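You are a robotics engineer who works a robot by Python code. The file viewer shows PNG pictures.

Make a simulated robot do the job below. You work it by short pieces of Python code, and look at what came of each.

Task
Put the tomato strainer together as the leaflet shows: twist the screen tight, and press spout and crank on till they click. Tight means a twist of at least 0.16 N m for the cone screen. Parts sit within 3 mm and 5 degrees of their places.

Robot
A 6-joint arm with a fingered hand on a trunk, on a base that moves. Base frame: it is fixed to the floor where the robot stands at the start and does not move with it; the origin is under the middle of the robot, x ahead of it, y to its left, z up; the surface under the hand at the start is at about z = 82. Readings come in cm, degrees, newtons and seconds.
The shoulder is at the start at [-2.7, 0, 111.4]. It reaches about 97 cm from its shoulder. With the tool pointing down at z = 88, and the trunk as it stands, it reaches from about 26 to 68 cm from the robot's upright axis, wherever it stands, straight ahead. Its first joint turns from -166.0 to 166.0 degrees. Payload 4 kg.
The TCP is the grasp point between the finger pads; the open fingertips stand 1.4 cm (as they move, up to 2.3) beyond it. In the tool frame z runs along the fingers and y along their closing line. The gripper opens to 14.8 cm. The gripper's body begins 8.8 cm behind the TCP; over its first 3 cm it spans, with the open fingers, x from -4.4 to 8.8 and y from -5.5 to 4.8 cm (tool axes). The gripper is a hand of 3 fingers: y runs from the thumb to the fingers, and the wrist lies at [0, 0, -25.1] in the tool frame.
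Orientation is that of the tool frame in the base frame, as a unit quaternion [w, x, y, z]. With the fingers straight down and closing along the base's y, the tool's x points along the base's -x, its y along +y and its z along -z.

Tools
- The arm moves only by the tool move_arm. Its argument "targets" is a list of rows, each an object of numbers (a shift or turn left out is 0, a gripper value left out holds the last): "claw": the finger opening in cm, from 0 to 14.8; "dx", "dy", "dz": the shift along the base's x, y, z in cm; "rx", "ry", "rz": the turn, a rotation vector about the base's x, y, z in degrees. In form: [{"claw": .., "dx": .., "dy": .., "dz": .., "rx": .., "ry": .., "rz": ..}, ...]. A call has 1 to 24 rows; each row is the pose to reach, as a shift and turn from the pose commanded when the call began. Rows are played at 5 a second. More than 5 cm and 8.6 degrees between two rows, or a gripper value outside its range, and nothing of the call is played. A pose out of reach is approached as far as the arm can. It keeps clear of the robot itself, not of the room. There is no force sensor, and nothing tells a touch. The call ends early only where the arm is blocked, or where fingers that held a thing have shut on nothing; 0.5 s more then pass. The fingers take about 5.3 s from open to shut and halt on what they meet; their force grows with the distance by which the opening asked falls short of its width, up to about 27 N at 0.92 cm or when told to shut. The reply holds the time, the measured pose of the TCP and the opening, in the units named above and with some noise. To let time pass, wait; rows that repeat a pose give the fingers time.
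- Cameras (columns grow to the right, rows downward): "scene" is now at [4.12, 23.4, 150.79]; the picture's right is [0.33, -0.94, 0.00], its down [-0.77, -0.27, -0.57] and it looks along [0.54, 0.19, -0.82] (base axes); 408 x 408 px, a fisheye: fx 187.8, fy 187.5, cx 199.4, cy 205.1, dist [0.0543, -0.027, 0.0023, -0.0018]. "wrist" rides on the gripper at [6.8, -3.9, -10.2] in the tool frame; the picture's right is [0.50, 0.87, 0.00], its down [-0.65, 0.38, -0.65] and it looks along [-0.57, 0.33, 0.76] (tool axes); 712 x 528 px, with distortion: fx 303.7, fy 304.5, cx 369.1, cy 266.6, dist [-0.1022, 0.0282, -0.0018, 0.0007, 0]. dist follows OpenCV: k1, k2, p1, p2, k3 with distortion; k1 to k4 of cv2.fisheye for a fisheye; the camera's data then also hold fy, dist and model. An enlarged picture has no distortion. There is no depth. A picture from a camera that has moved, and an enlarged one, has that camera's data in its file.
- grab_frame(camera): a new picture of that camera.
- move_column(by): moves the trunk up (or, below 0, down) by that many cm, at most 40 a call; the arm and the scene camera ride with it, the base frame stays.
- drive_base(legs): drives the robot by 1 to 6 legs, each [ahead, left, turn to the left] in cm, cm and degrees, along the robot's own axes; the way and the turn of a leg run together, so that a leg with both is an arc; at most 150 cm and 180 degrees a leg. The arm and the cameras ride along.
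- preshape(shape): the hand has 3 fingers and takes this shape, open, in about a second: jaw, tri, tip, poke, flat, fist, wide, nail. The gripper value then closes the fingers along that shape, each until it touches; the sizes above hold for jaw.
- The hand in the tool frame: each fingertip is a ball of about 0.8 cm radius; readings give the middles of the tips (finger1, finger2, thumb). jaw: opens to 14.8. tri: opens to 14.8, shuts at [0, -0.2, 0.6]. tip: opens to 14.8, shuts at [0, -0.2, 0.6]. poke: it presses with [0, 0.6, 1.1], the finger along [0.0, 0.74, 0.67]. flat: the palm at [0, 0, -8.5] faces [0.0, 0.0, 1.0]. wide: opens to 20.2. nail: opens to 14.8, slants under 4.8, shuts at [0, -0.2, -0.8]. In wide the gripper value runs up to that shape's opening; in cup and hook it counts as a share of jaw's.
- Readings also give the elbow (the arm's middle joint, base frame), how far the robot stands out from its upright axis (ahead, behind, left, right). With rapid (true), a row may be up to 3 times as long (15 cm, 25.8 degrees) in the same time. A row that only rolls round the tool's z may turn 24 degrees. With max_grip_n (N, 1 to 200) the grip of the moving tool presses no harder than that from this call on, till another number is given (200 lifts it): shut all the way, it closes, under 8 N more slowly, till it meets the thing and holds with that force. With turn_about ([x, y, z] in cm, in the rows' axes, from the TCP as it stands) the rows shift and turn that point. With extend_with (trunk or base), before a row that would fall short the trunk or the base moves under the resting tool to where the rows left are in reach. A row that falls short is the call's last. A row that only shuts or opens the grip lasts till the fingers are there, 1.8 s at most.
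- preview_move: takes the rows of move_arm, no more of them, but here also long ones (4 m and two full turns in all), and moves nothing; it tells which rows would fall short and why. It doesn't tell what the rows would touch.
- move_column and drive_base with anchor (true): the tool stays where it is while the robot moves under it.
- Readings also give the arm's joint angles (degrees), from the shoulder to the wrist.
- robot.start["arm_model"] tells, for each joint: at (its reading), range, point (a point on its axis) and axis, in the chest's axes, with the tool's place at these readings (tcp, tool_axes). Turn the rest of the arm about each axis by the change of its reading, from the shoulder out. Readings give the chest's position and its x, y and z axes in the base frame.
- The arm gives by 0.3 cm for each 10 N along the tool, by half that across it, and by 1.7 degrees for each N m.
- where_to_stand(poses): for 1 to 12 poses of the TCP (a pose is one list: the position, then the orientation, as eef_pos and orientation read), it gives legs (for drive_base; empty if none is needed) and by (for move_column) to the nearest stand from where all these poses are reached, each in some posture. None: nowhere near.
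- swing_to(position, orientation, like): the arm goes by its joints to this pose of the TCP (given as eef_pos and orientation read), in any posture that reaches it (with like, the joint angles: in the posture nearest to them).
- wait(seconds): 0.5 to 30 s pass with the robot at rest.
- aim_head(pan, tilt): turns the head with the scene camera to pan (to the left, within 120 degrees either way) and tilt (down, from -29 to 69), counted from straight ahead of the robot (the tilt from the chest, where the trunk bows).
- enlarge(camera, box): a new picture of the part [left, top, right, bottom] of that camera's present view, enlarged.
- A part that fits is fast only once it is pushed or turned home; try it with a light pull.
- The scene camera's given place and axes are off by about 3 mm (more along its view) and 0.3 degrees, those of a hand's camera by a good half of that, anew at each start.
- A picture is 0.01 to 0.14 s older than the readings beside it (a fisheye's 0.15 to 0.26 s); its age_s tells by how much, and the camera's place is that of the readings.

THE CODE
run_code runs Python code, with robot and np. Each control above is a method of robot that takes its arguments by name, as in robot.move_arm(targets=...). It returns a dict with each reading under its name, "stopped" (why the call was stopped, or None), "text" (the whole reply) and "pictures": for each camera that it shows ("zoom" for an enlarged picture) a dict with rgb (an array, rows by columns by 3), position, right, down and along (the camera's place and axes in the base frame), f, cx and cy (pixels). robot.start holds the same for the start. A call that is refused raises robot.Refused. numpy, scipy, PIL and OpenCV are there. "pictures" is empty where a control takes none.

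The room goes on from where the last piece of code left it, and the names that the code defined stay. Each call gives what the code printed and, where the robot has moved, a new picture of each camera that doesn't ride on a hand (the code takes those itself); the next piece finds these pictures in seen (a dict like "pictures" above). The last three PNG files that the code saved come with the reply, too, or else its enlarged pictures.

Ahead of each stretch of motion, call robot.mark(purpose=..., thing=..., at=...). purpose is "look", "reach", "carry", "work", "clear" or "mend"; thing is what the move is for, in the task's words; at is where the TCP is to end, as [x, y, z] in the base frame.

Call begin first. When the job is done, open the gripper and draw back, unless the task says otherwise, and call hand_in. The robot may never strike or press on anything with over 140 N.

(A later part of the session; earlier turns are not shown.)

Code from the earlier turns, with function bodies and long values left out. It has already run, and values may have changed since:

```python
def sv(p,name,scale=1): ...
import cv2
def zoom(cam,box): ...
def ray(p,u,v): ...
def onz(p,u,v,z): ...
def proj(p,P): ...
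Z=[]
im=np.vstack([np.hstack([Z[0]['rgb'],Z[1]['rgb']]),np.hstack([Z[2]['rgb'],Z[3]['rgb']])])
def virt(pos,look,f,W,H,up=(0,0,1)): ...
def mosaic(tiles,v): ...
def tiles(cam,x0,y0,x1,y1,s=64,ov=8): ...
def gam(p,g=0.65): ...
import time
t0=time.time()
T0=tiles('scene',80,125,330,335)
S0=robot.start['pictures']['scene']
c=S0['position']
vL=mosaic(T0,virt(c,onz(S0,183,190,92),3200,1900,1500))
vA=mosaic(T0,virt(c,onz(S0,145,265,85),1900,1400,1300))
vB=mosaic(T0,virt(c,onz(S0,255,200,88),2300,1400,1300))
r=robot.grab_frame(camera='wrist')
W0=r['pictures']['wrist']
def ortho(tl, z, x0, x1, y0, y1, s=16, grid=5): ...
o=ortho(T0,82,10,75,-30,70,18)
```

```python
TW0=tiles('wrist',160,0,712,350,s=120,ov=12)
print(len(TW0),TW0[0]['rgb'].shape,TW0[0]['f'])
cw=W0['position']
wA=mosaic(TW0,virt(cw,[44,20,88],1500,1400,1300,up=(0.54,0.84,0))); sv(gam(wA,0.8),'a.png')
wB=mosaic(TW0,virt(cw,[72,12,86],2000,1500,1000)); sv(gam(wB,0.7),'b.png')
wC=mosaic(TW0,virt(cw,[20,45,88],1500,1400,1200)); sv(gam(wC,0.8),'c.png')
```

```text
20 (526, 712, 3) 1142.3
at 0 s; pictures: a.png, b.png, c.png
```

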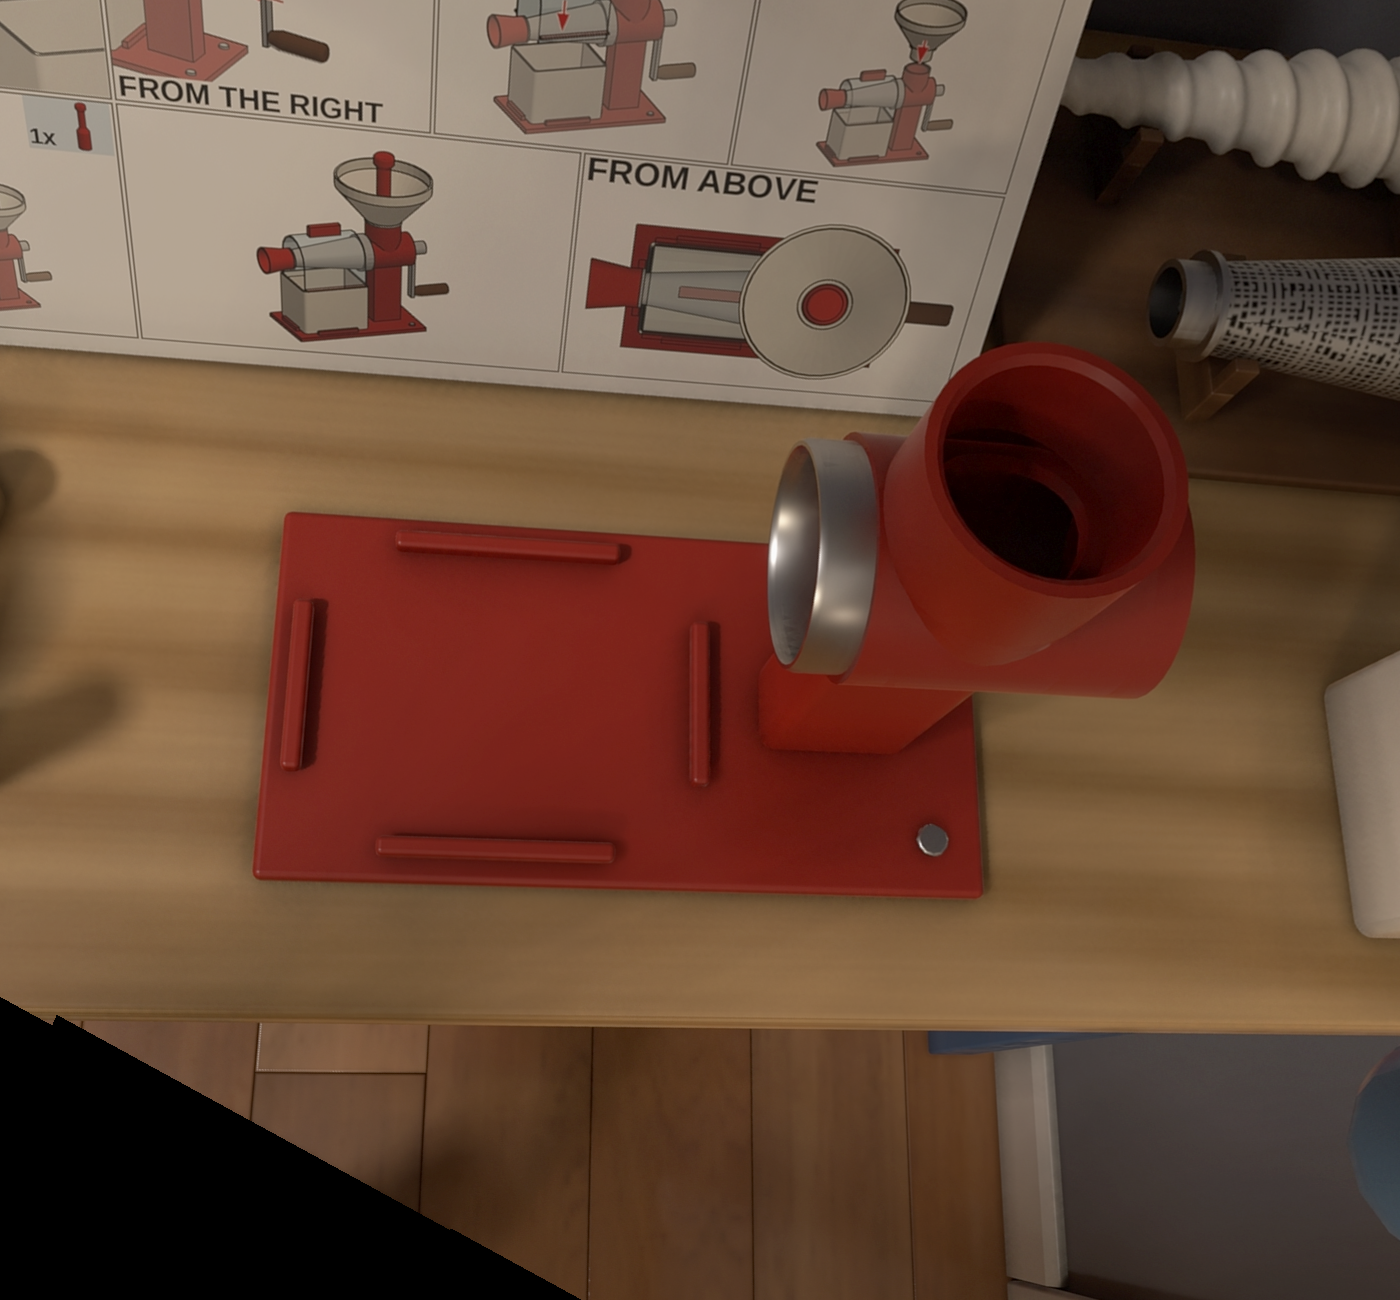

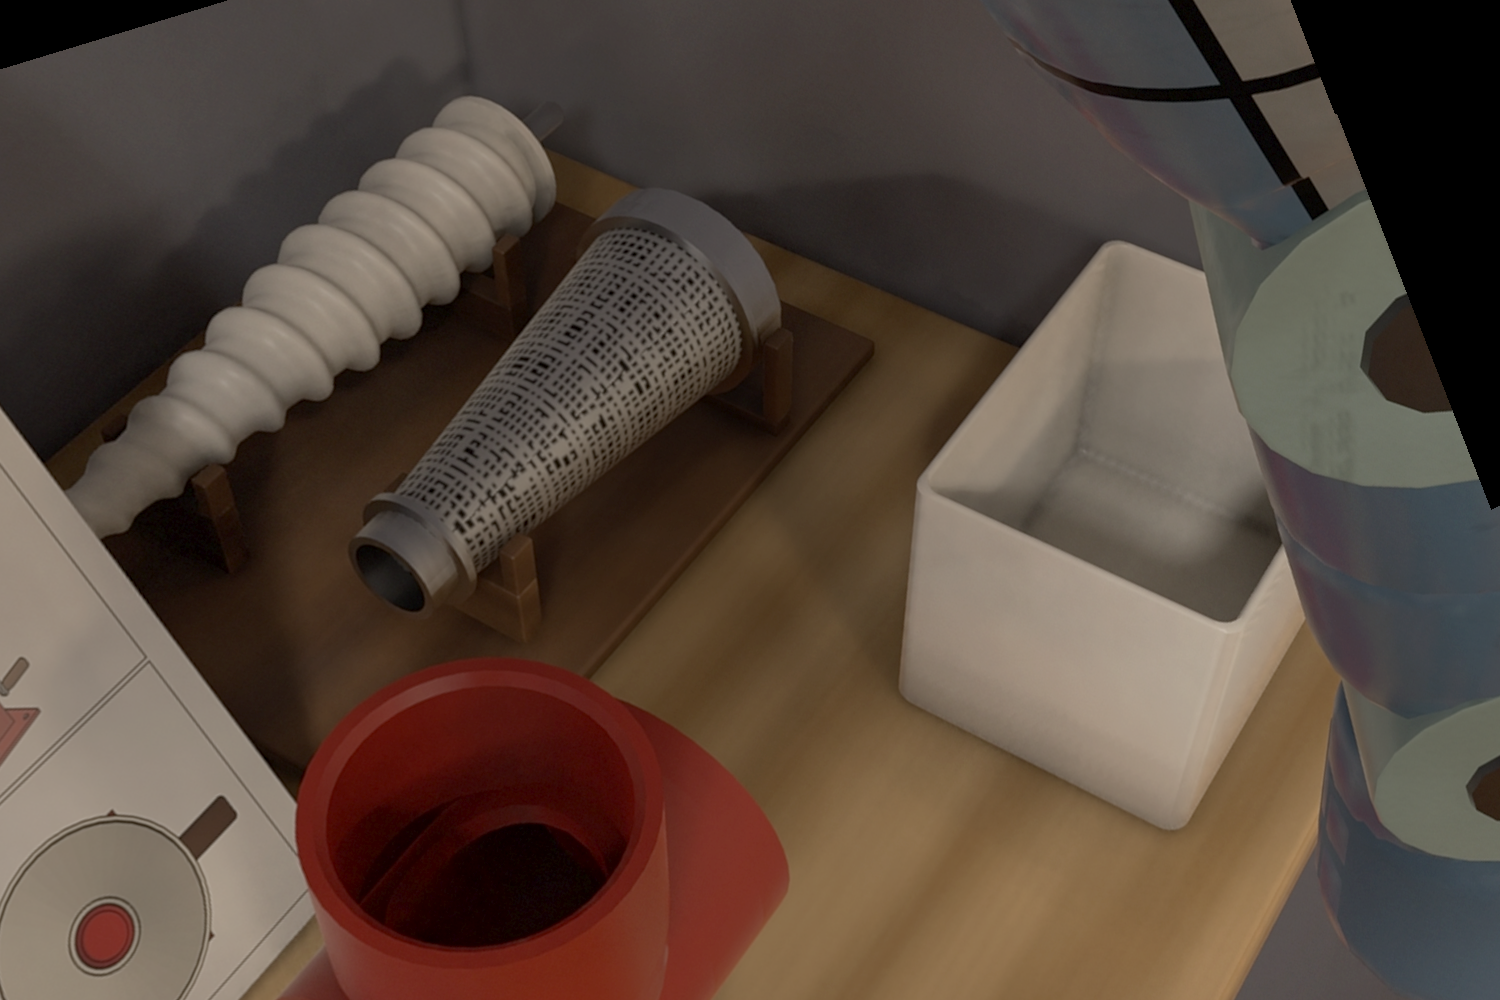

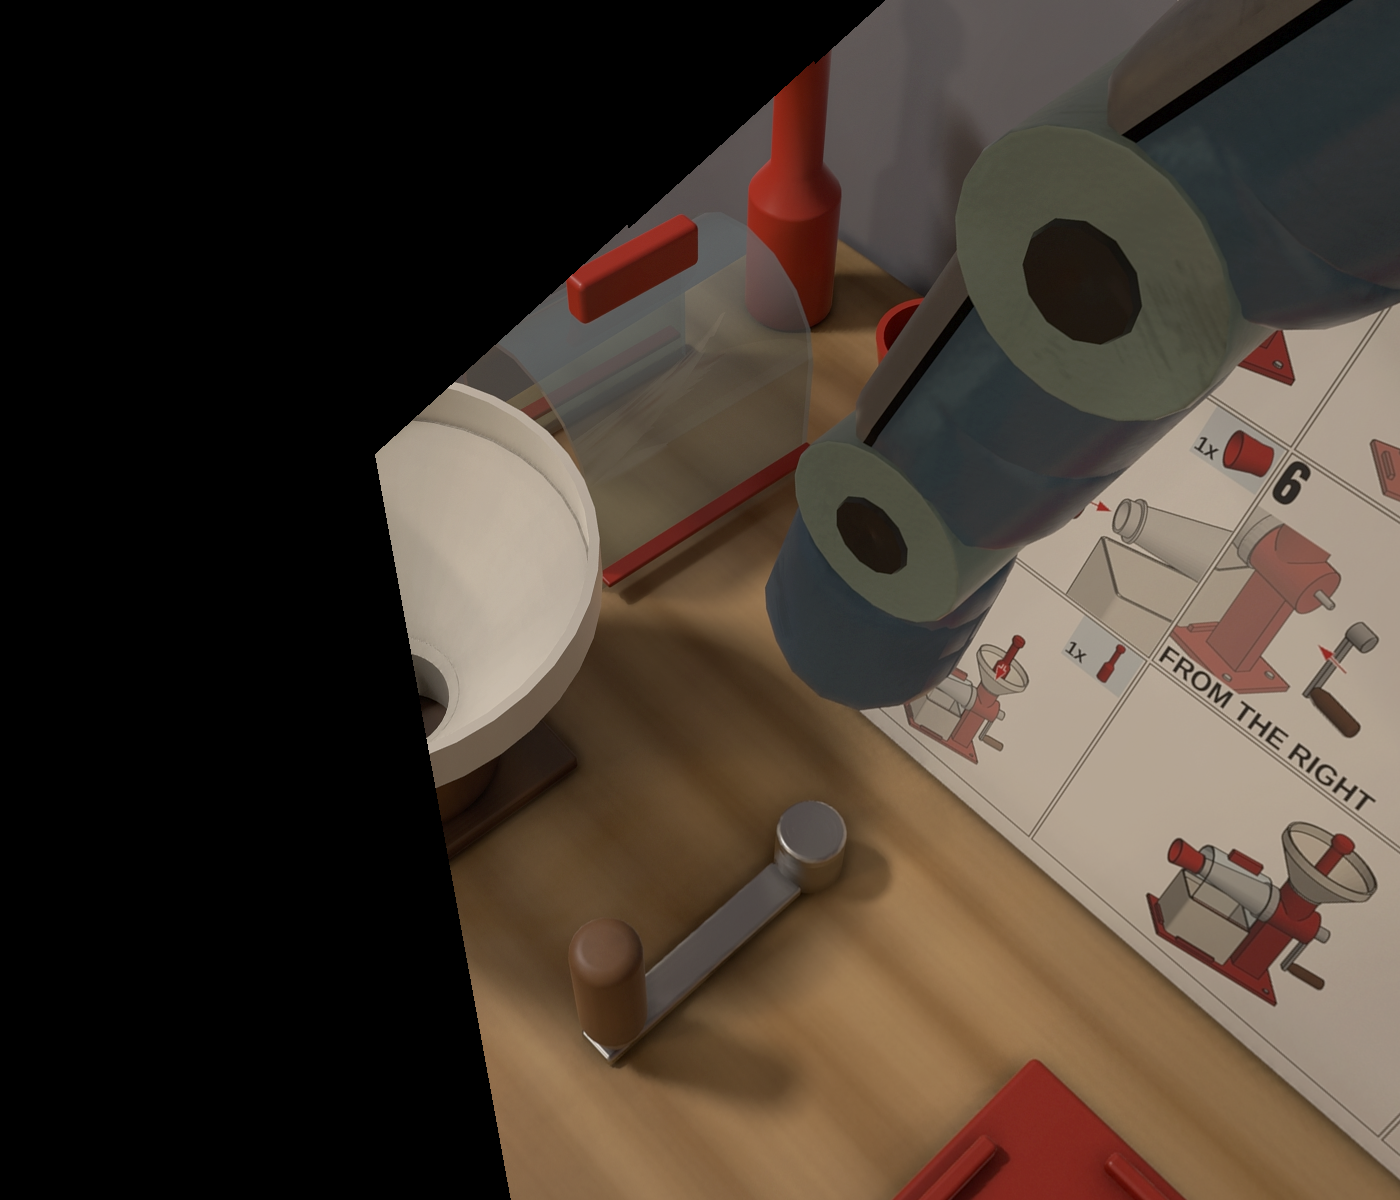

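```python
def tri(*obs):
    A=np.zeros((3,3)); b=np.zeros(3); R=[]
    for p,u,v in obs:
        o,d=ray(p,u,v); M=np.eye(3)-np.outer(d,d); A+=M; b+=M@o; R.append((o,M))
    P=np.linalg.solve(A,b); return P,[round(float(np.linalg.norm(M@(P-o))),2) for o,M in R]
np.set_printoptions(precision=2,suppress=True,linewidth=160)
pts={
'bolt':[(vB,886,871),(wA,932,839)],
'plate RF':[(vB,951,855),(wA,982,893)],
'plate LF':[(o,869,831),(wA,256,876)],
'plate LB':[(o,673,705),(wA,288,514)],
'crank hub top':[(vA,1075,779),(wC,812,831)],
'crank handle top':[(vA,1090,1013),(wC,605,948)],
'leaflet RB':[(vB,492,681),(wB,310,925)],
'tub top NL':[(vB,903,335),(wB,920,487)],
'tub top NR':[(vB,1146,410),(wB,1232,629)],
'tub top FL':[(vB,1021,149),(wB,1112,243)],
'screen tip':[(vB,497,451),(wB,388,576)],
'auger shaft':[(vB,535,93),(wB,553,110)],
}
for k,v in pts.items(): print(k,*tri(*v))
TL=tiles('wrist',335,120,670,385,s=110,ov=10)
wL=mosaic(TL,virt(cw,[47,41,93],1900,2000,1400)); sv(gam(wL,0.7),'a.png')
```

```text
bolt [49.17 10.69 83.07] [0.04, 0.04]
plate RF [49.85  8.13 82.6 ] [0.07, 0.07]
plate LF [28.48 21.69 82.88] [0.06, 0.06]
plate LB [35.42 32.49 82.9 ] [0.0, 0.0]
crank hub top [26.16 38.15 84.84] [0.03, 0.03]
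crank handle top [21.04 29.88 89.69] [0.05, 0.05]
leaflet RB [55.9  23.76 87.42] [0.25, 0.25]
tub top NL [67.75  7.1  91.36] [0.05, 0.05]
tub top NR [62.43 -1.   91.5 ] [0.07, 0.07]
tub top FL [78.09  0.27 91.54] [0.06, 0.06]
screen tip [67.36 22.88 87.68] [0.03, 0.03]
auger shaft [90.44 19.45 87.29] [0.18, 0.18]
at 0 s; pictures: a.png
```

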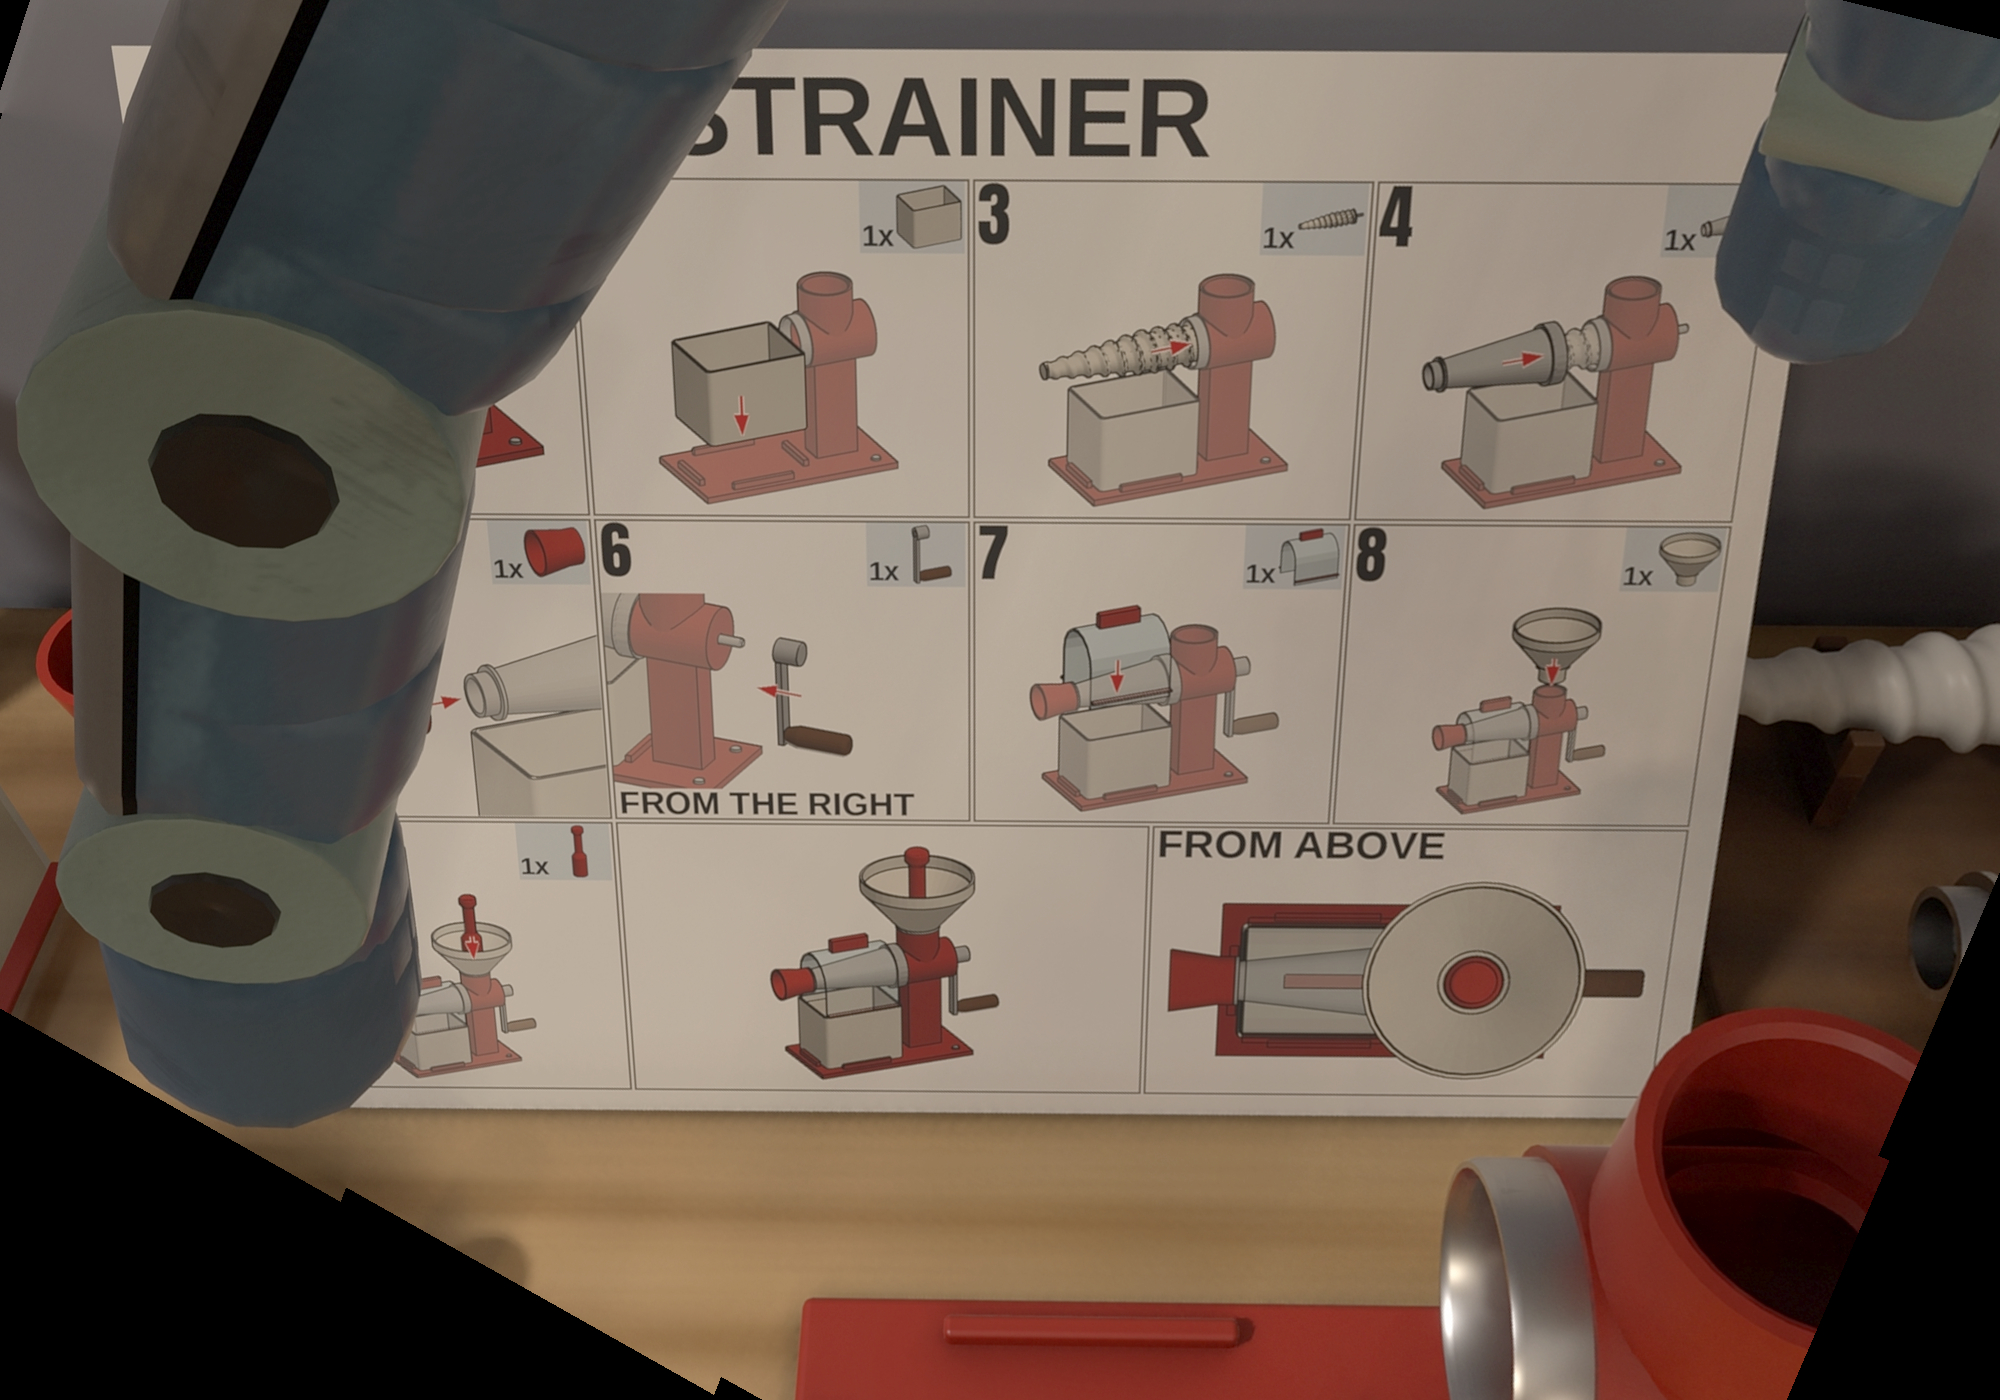

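```python
from scipy.spatial.transform import Rotation as Rot
from scipy.optimize import least_squares
# edge directions of the plate
for p,a,b in [(wA,(262,879),(975,897)),(wA,(295,513),(760,544)),(o,(675,699),(897,362)),(o,(875,826),(1114,453))]:
    d=onz(p,*b,82.8)-onz(p,*a,82.8); print(np.degrees(np.arctan2(d[1],d[0]))+90)
TH=np.radians(57.3)
RT=Rot.from_euler('z',TH).as_matrix()   # T -> base
def toT(p):
    q=dict(p)
    for k in('position','right','down','along'): q[k]=RT.T@np.array(p[k],float)
    return q
vA_,vB_,wA_,wB_,wC_,wL_,S0_,W0_=[toT(x) for x in(vA,vB,wA,wB,wC,wL,S0,W0)]
T0_=[toT(t) for t in T0]; TW0_=[toT(t) for t in TW0+TL]
for k,v in pts.items(): print(k,RT.T@tri(*v)[0])
o1=ortho(T0_,82,22,95,-90,45,14); sv(o1,'a.png')
o2=ortho(TW0_,82,22,95,-90,45,14); sv(o2,'b.png')
sv(gam(S0),'c.png',3)
print(S0_['position'],W0_['position'])
```

```text
57.36542129866877
57.29740650719892
56.62495764049184
57.35025495765327
bolt [ 35.56 -35.6   83.07]
plate RF [ 33.77 -37.55  82.6 ]
plate LF [ 33.64 -12.25  82.88]
plate LB [ 46.48 -12.25  82.9 ]
crank hub top [46.24 -1.4  84.84]
crank handle top [36.51 -1.57 89.69]
leaflet RB [ 50.19 -34.21  87.42]
tub top NL [ 42.57 -53.17  91.36]
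tub top NR [ 32.89 -53.07  91.5 ]
tub top FL [ 42.42 -65.57  91.54]
screen tip [ 55.64 -44.32  87.68]
auger shaft [ 65.23 -65.6   87.29]
[ 21.92   9.17 150.79] [ 25.71 -17.87 134.18]
at 0 s; pictures: a.png, b.png, c.png
```

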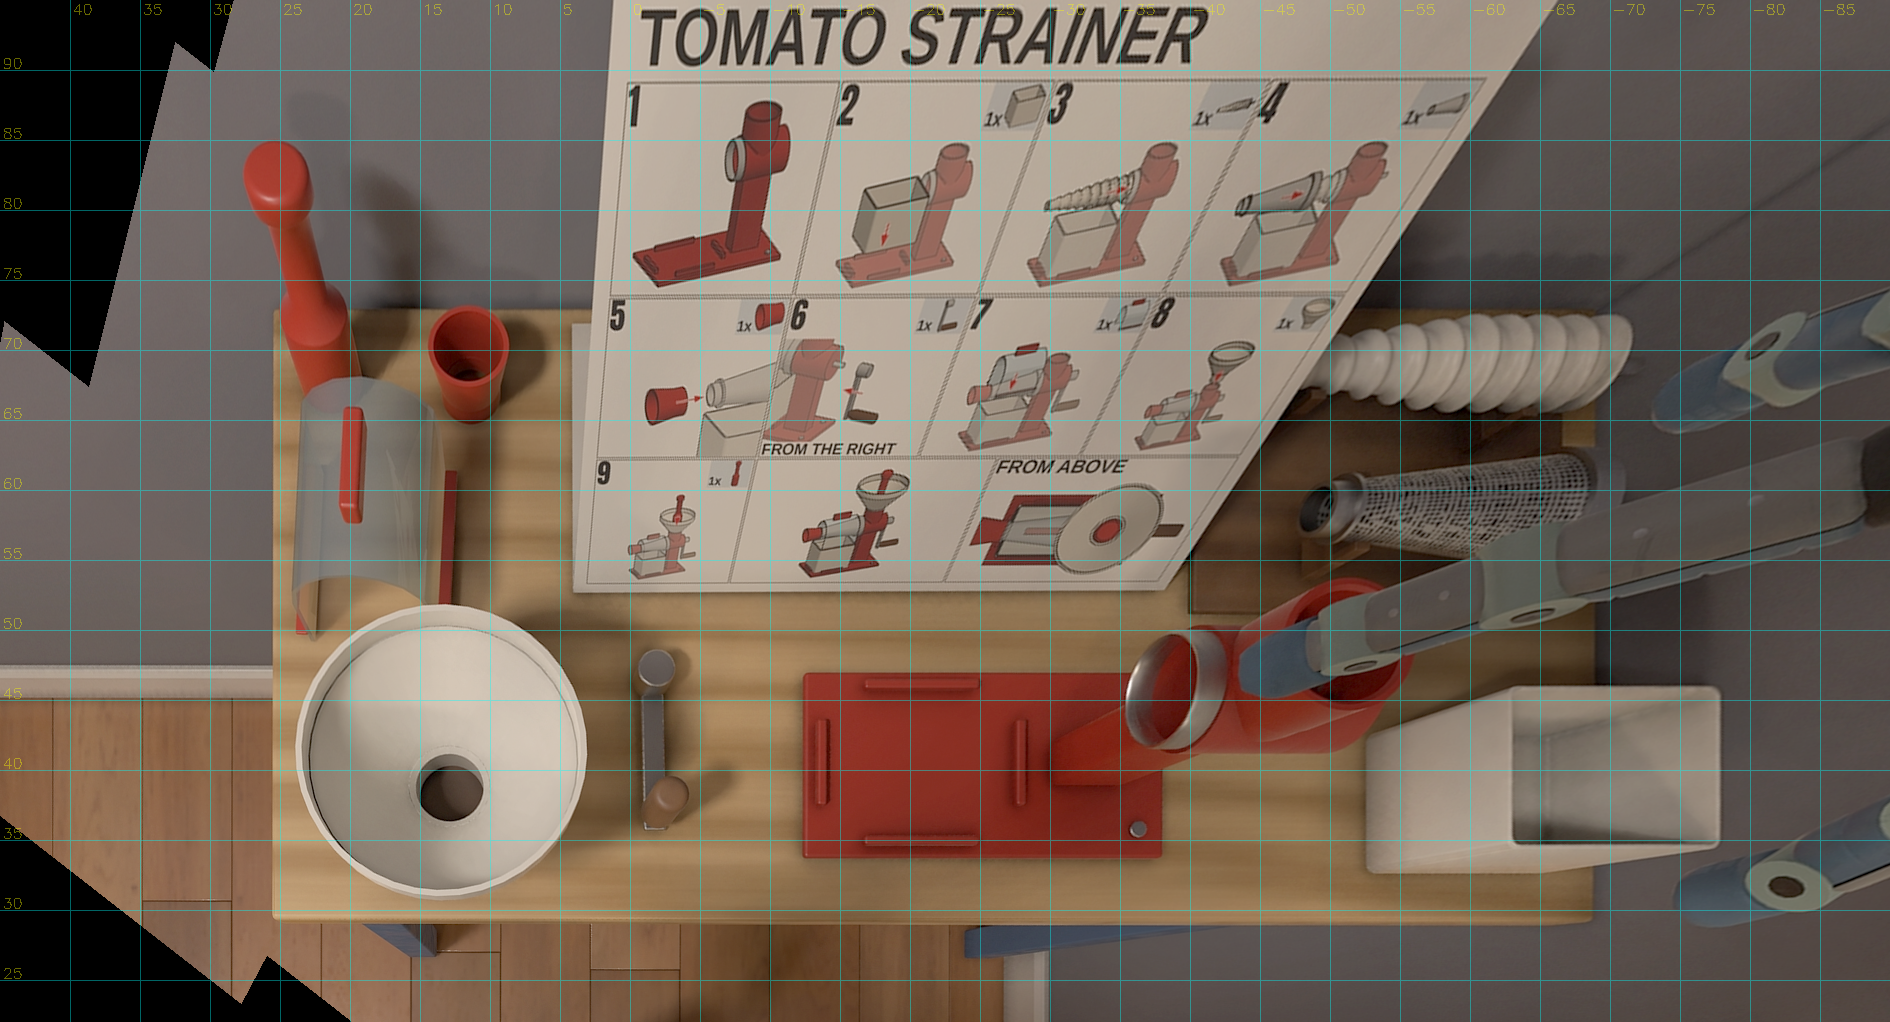

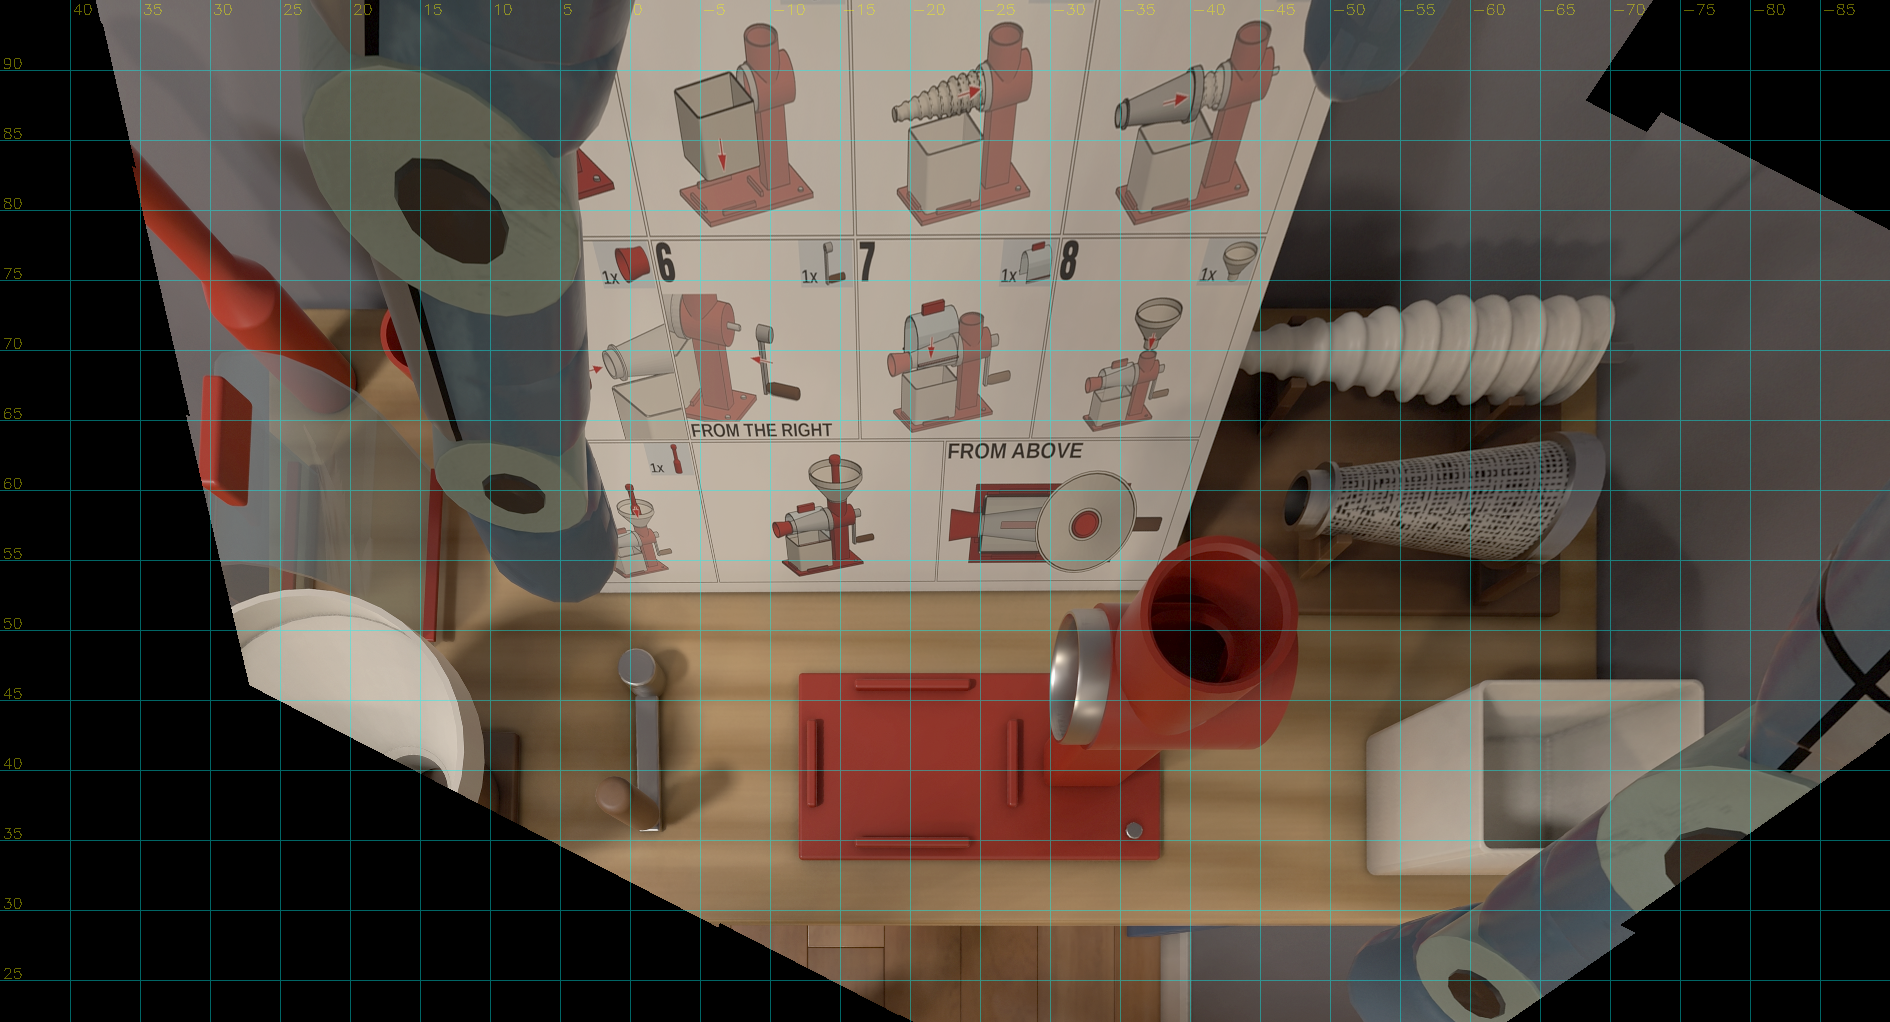

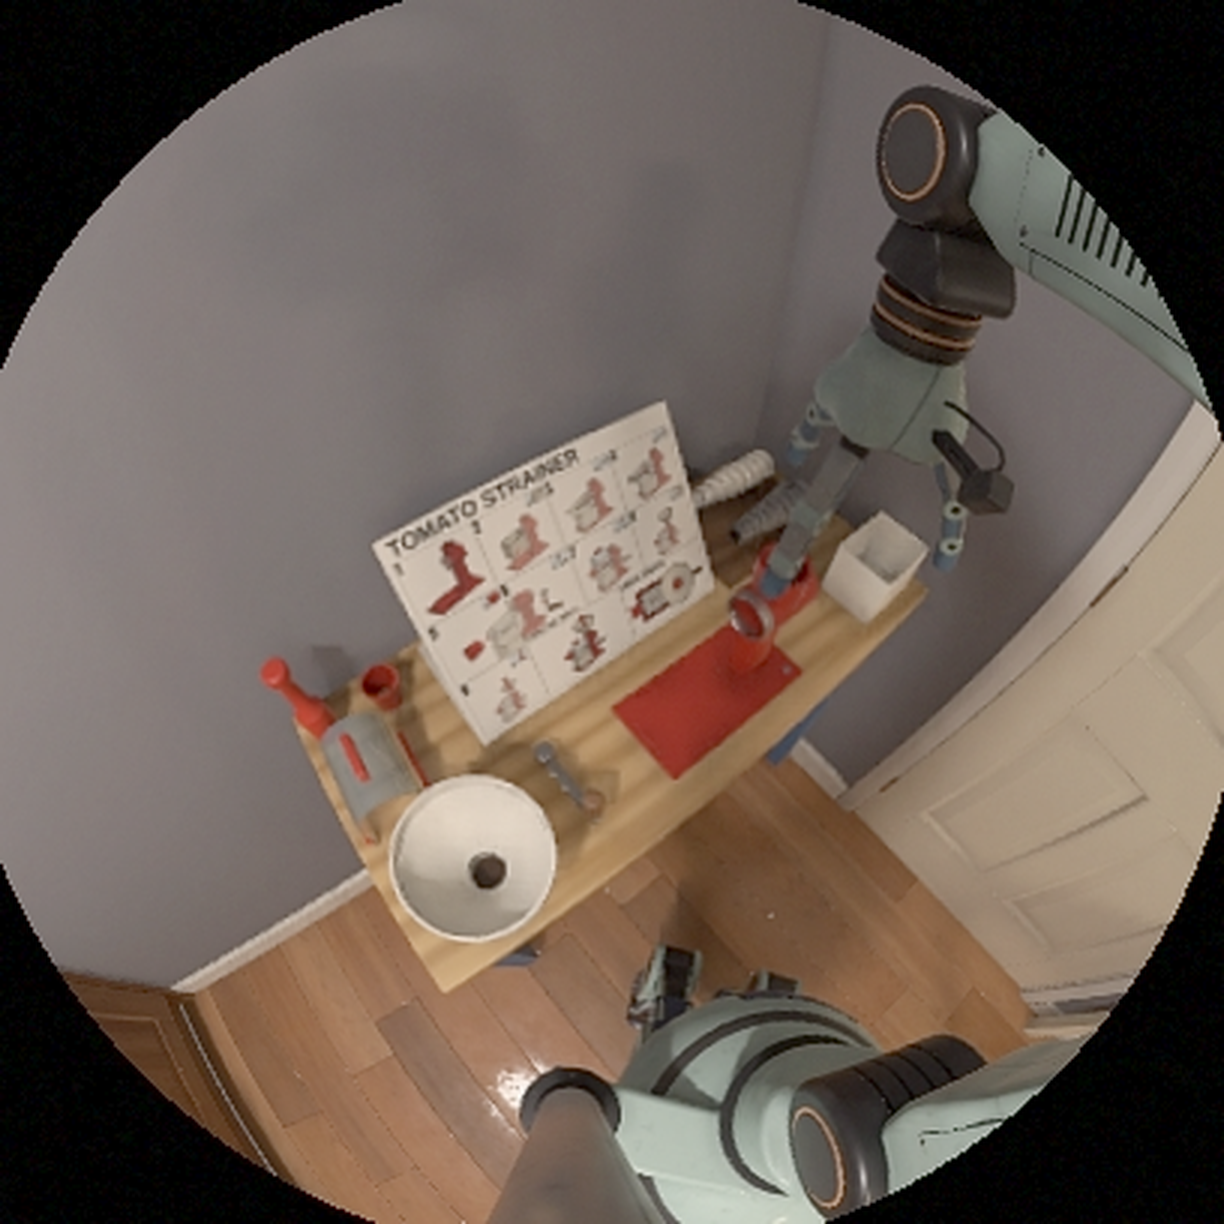

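```python
def circ(c,n,r,N=120):
    n=np.array(n,float); n/=np.linalg.norm(n); a=np.cross(n,[1,0,0] if abs(n[0])<.9 else [0,1,0]); a/=np.linalg.norm(a); b=np.cross(n,a)
    t=np.linspace(0,2*np.pi,N+1)[:,None]; return np.array(c,float)+r*(np.cos(t)*a+np.sin(t)*b)
def pdist(poly,q):
    a=poly[:-1]; d=poly[1:]-a; t=np.clip(((q-a)*d).sum(1)/np.maximum((d*d).sum(1),1e-12),0,1); e=q-a-t[:,None]*d; n=np.linalg.norm(e,axis=1); i=n.argmin()
    return n[i]*np.sign(d[i,0]*e[i,1]-d[i,1]*e[i,0])
def fitc(obs,n,c0,r0,fix={}):
    def full(x):
        x=x.copy()
        for k,v in fix.items(): x[k]=v
        return x
    def f(x):
        x=full(x); C=circ(x[:3],n,x[3],240); out=[]
        for p,P in obs:
            pl=proj(p,C); out+=[pdist(pl,np.array(q,float)) for q in P]
        return out
    s=least_squares(f,np.r_[c0,r0].astype(float),diff_step=1e-5); return full(s.x),float(np.sqrt(np.mean(s.fun**2)))
def draw(p,curves,col=(0,255,255),g=0.75,dots=True):
    im=gam(p,g)['rgb'].copy()
    for C in curves:
        q=proj(p,C)
        if len(q)==1: cv2.drawMarker(im,tuple(int(round(a)) for a in q[0]),col,0,12,1)
        elif dots and len(q)>20:
            for a in q[::2]: cv2.circle(im,(int(a[0]*16),int(a[1]*16)),12,col,-1,cv2.LINE_AA,4)
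        else: cv2.polylines(im,[(q*16).astype('int32')],False,col,1,cv2.LINE_AA,4)
    o=dict(p); o['rgb']=im; return o
def view(tl,at,span,W=800,H=None,up=(0,0,1)):
    c=tl[0]['position']; d=np.linalg.norm(np.array(at)-c); return mosaic(tl,virt(c,at,W*d/span,W,H or W,up))
def side(*ps): return {'rgb':np.hstack([p['rgb'] for p in ps])}
ring=fitc([(wA_,[(769,575),(775,510),(790,457),(803,443),(815,470),(820,530),(816,590),(803,650),(788,667),(774,640)]),(vB_,[(569,712),(580,685),(620,673),(680,690),(730,730),(752,780),(735,810),(695,817),(630,793),(585,752)])],[0,1,0],[40,-27,98.5],2.8); print('ring',ring)
neck=fitc([(wA_,[(1035,342),(1110,358),(1170,420),(1188,490),(1160,565),(1080,597),(1000,575),(940,510),(924,450),(950,378)]),(vB_,[(615,485),(630,450),(660,427),(800,428),(830,455),(842,495),(825,535),(780,560),(650,545),(625,520)])],[0,0,1],[40,-32,104],3); print('neck',neck)
hop=fitc([(vA_,[(377,885),(420,740),(520,655),(660,619),(800,660),(900,765),(933,885),(900,1020),(800,1118),(660,1155),(520,1122),(415,1020)]),(wC_,[(460,384),(520,412),(570,460),(597,520),(600,570),(580,630),(540,685),(490,725),(440,748)])],[0,0,1],[38,13,93],8.7); print('hopper',hop)
for k,v in {'guard handle far':[(vA_,605,309),(wC_,697,226)],'guard handle near':[(vA_,572,446),(wC_,581,289)],'ledge far':[(vA_,750,418),(wC_,811,449)]}.items(): print(k,*tri(*v))
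print('leaflet TR',*tri((toT(Z[1]),1510/2-408,58/2),(W0_,770/2,750/2)))
print('leaflet TL',*tri((toT(Z[0]),2/2,300/2),(wL_,112,46)))
print('corner',*tri((vB_,433,60),(wB_,467,60)))
cv=[circ(ring[0][:3],[0,1,0],ring[0][3]),circ(neck[0][:3],[0,0,1],neck[0][3])]
a=view(T0_,[40,-31,100],15); b=view(TW0_,[40,-31,100],15)
sv(side(draw(a,cv),draw(b,cv)),'a.png')
a1=view(T0_,[62,-55,87],26,1000,800); b1=view(TW0_,[62,-55,87],26,1000,800)
sv(side(gam(a1),gam(b1)),'b.png')
```

```text
ring (array([ 40.11, -26.92,  98.08,   2.95]), 0.9828553043257542)
neck (array([ 40.18, -31.65, 104.46,   3.19]), 2.3556087340622187)
hopper (array([37.72, 12.67, 95.22,  8.37]), 2.0222566153467336)
guard handle far [57.37 17.25 95.2 ] [0.02, 0.02]
guard handle near [51.77 17.52 95.21] [0.11, 0.11]
ledge far [59.83 12.3  84.44] [0.08, 0.08]
leaflet TR [ 65.75 -35.8  109.83] [0.23, 0.23]
leaflet TL [ 66.98   4.21 108.86] [0.02, 0.02]
corner [ 73.43 -70.16  83.6 ] [0.18, 0.18]
at 0 s; pictures: a.png, b.png
```

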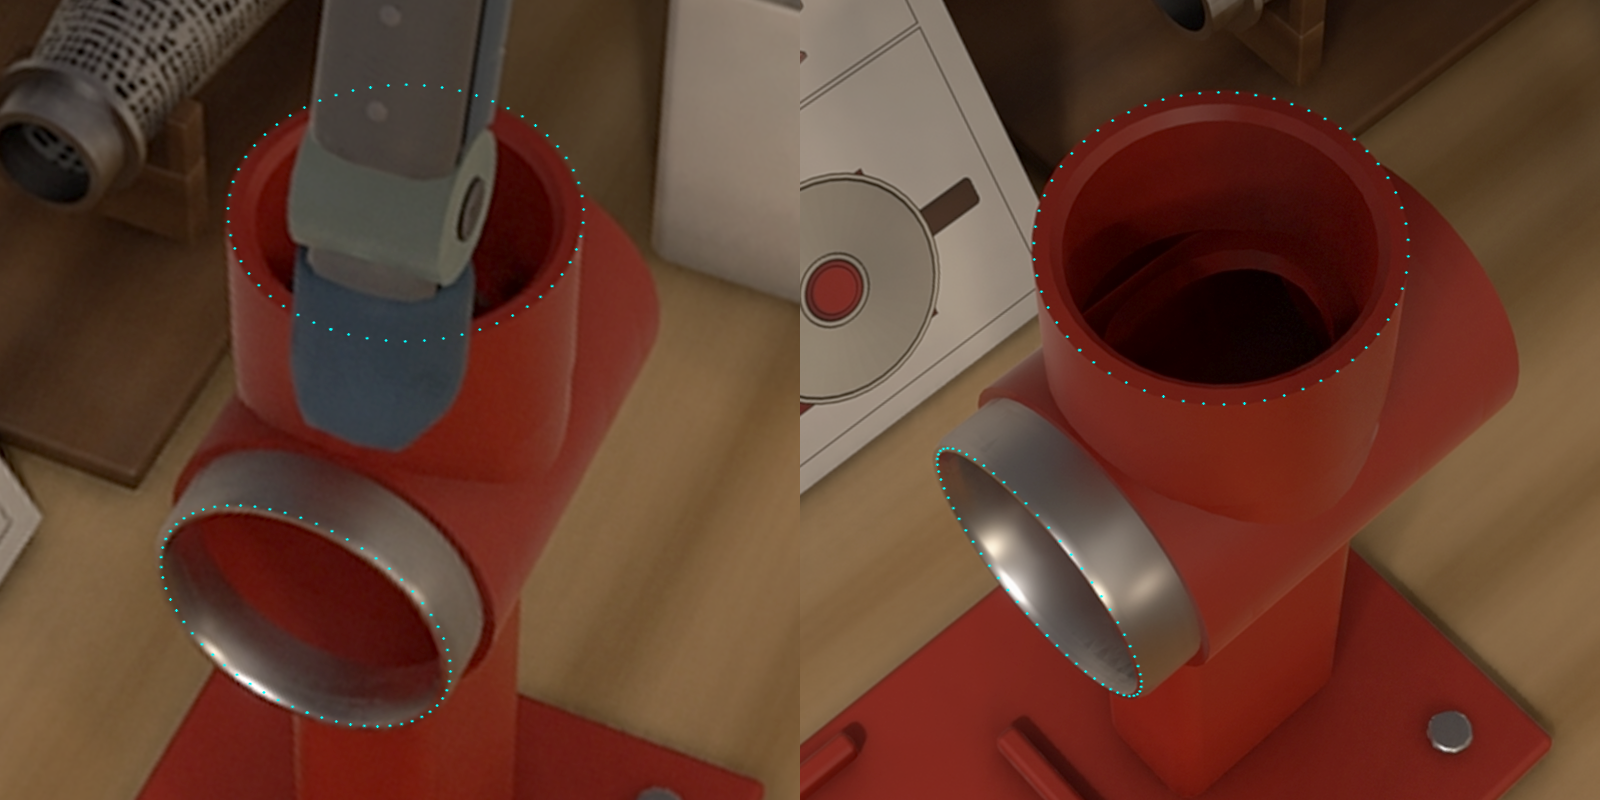

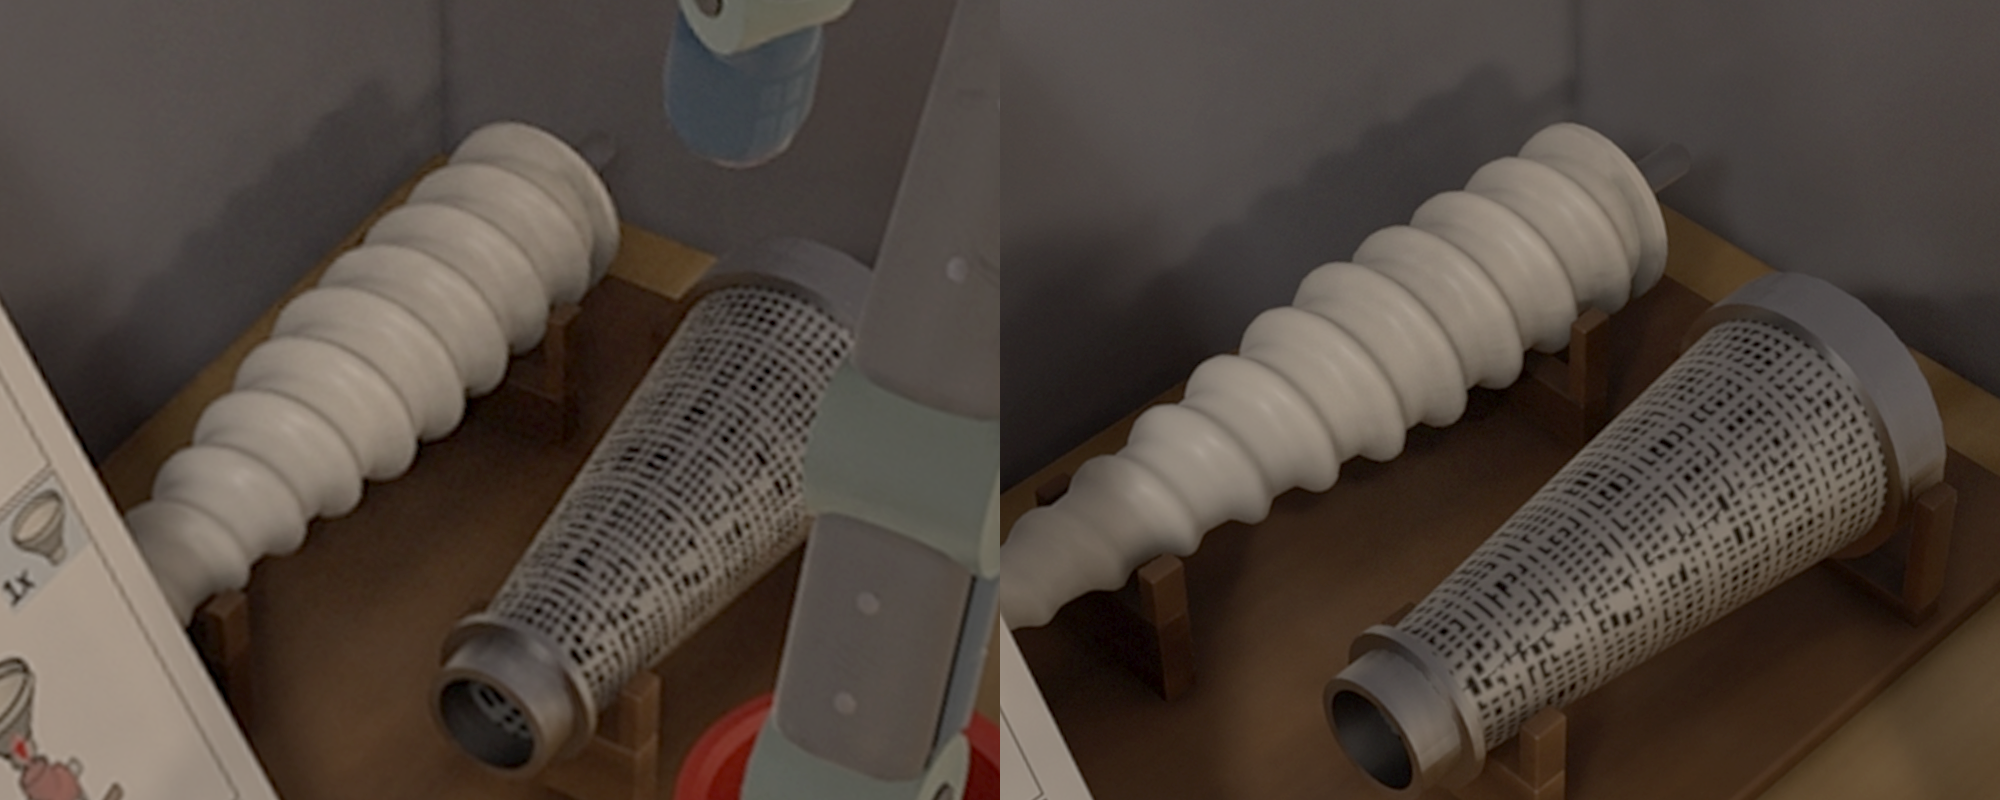

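```python
def sh(P,dx=-1000): return [(u+dx,v) for u,v in P]
tip=fitc([(a1,[(429,700),(440,672),(470,666),(510,685),(540,720),(547,750),(530,776),(495,775),(455,750)]),(b1,sh([(1324,700),(1335,677),(1365,682),(1400,715),(1422,760),(1415,795),(1385,795),(1345,755)]))],[0,1,0],[55.6,-44.3,87.7],1.5); print('screen tip',tip)
col1=fitc([(b1,sh([(1683,340),(1705,315),(1745,304),(1800,325),(1850,370),(1888,430),(1902,485),(1890,535)])),(a1,[(690,292),(730,274),(780,277),(830,305)])],[0,1,0],[55.6,-58,87.7],3.3,{2:tip[0][2]}); print('collar near',col1)
col2=fitc([(b1,sh([(1765,276),(1795,272),(1840,291),(1890,335),(1928,392),(1944,445),(1942,475)])),(a1,[(745,243),(790,238),(830,247),(865,266)])],[0,1,0],[55.6,-60,87.7],3.3,{2:tip[0][2],3:col1[0][3]}); print('collar far',col2)
ae=fitc([(b1,sh([(1550,125),(1570,123),(1600,137),(1635,170),(1660,212),(1667,245),(1660,278)])),(a1,[(490,125),(515,122),(550,135),(585,163),(610,198),(620,235),(612,265)])],[0,1,0],[65,-62,87.7],2.6,{2:tip[0][2]}); print('auger end',ae)
for k,v in {'post a1':[(a1,226,600),(b1,160,568)],'post a2':[(a1,563,313),(b1,588,317)],'post s1':[(a1,640,682),(b1,543,722)],'shaft end':[(a1,600,145),(b1,678,155)]}.items(): print(k,*tri(*v))
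AM=robot.start['arm_model']; JA=np.array(AM['at']); JP=np.array(AM['point']); JX=np.array(AM['axis']); JR=np.array(AM['range'])
def fk(q):
    R=np.eye(3); t=np.zeros(3); P=[]
    for i in range(7):
        P.append(R@JP[i]+t)
        if i==2: continue
        Ri=Rot.from_rotvec(JX[i]/np.linalg.norm(JX[i])*np.radians(q[i]-JA[i])).as_matrix()
        t=t+R@(JP[i]-Ri@JP[i]); R=R@Ri
    return R@np.array(AM['tcp'])+t,R@np.array(AM['tool_axes']).T,np.array(P)
IDX=[0,1,3,4,5,6]
def chest(bx,by,hd,dz=0,pitch=8.2,fw=-5.68):
    Rz=Rot.from_euler('z',hd,degrees=True).as_matrix()
    return np.array([bx,by,0])+Rz@[fw,0,111.73+dz],Rz@Rot.from_euler('y',pitch,degrees=True).as_matrix()
def ik(p,R,ch,q0=None):
    c,Rc=ch; pl=Rc.T@(np.array(p)-c); Rl=Rc.T@R
    q0=JA.copy() if q0 is None else np.array(q0,float)
    def f(x):
        q=np.zeros(7); q[IDX]=x; a,b,_=fk(q); return np.r_[a-pl,30*Rot.from_matrix(b@Rl.T).as_rotvec()]
    s=least_squares(f,q0[IDX],method='lm'); q=np.zeros(7); q[IDX]=s.x
    return q,float(np.linalg.norm(s.fun)),fk(q)[2]@Rc.T+c
def Rv(v): return Rot.from_rotvec(np.radians(np.array(v,float))).as_matrix()
D0=np.array([[-1,0,0],[0,1,0],[0,0,-1.]])
def down(yaw): return Rv([0,0,yaw])@D0      # yaw 0: tool y along +Y_T ; -90: tool y along +X_T
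def quatB(R):
    q=Rot.from_matrix(RT@R).as_quat(); return [float(q[3]),float(q[0]),float(q[1]),float(q[2])]
def poseB(p,R): return [float(a) for a in RT@np.array(p,float)]+quatB(R)
print(robot.where_to_stand(poses=[poseB([37.7,-59,90],down(-180)),poseB([66,-49,88],down(-90)),poseB([40,-15,98],down(-90))])['text'])
```

```text
screen tip (array([ 55.87, -44.64,  87.21,   1.66]), 1.523427005781921)
collar near (array([ 55.67, -58.98,  87.21,   3.69]), 1.9210915350890385)
collar far (array([ 55.7 , -60.72,  87.21,   3.69]), 1.3792722698000612)
auger end (array([ 65.4 , -62.27,  87.21,   2.71]), 0.9184646322007263)
post a1 [ 63.4  -44.69  87.34] [0.02, 0.02]
post a2 [ 62.39 -58.8   87.19] [0.05, 0.05]
post s1 [ 53.49 -47.71  87.19] [0.02, 0.02]
shaft end [ 65.48 -65.91  87.12] [0.06, 0.06]
legs: [[30.0, 0.0, 0.0], [0.0, 0.0, 15.0]]
by: 0.0
at 0 s; pictures: scene
```

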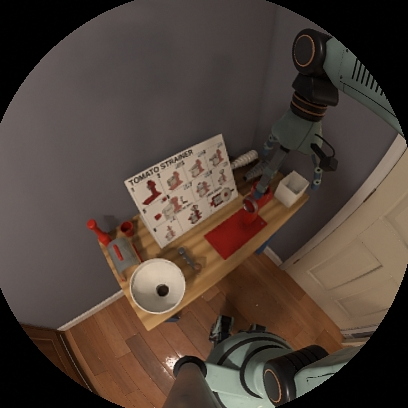

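```python
zb=toT(zoom('scene',[150,270,320,407])); sv(gam(zb),'a.png',2.5)
Tb=[toT(t) for t in tiles('scene',160,290,320,400,s=80)]
sv(ortho(Tb+T0_,0,-60,60,-70,60,8,10),'b.png')
sv(ortho(Tb+T0_,95,-30,40,-40,40,14,5),'c.png')
```

```text
at 0 s; pictures: a.png, b.png, c.png
```

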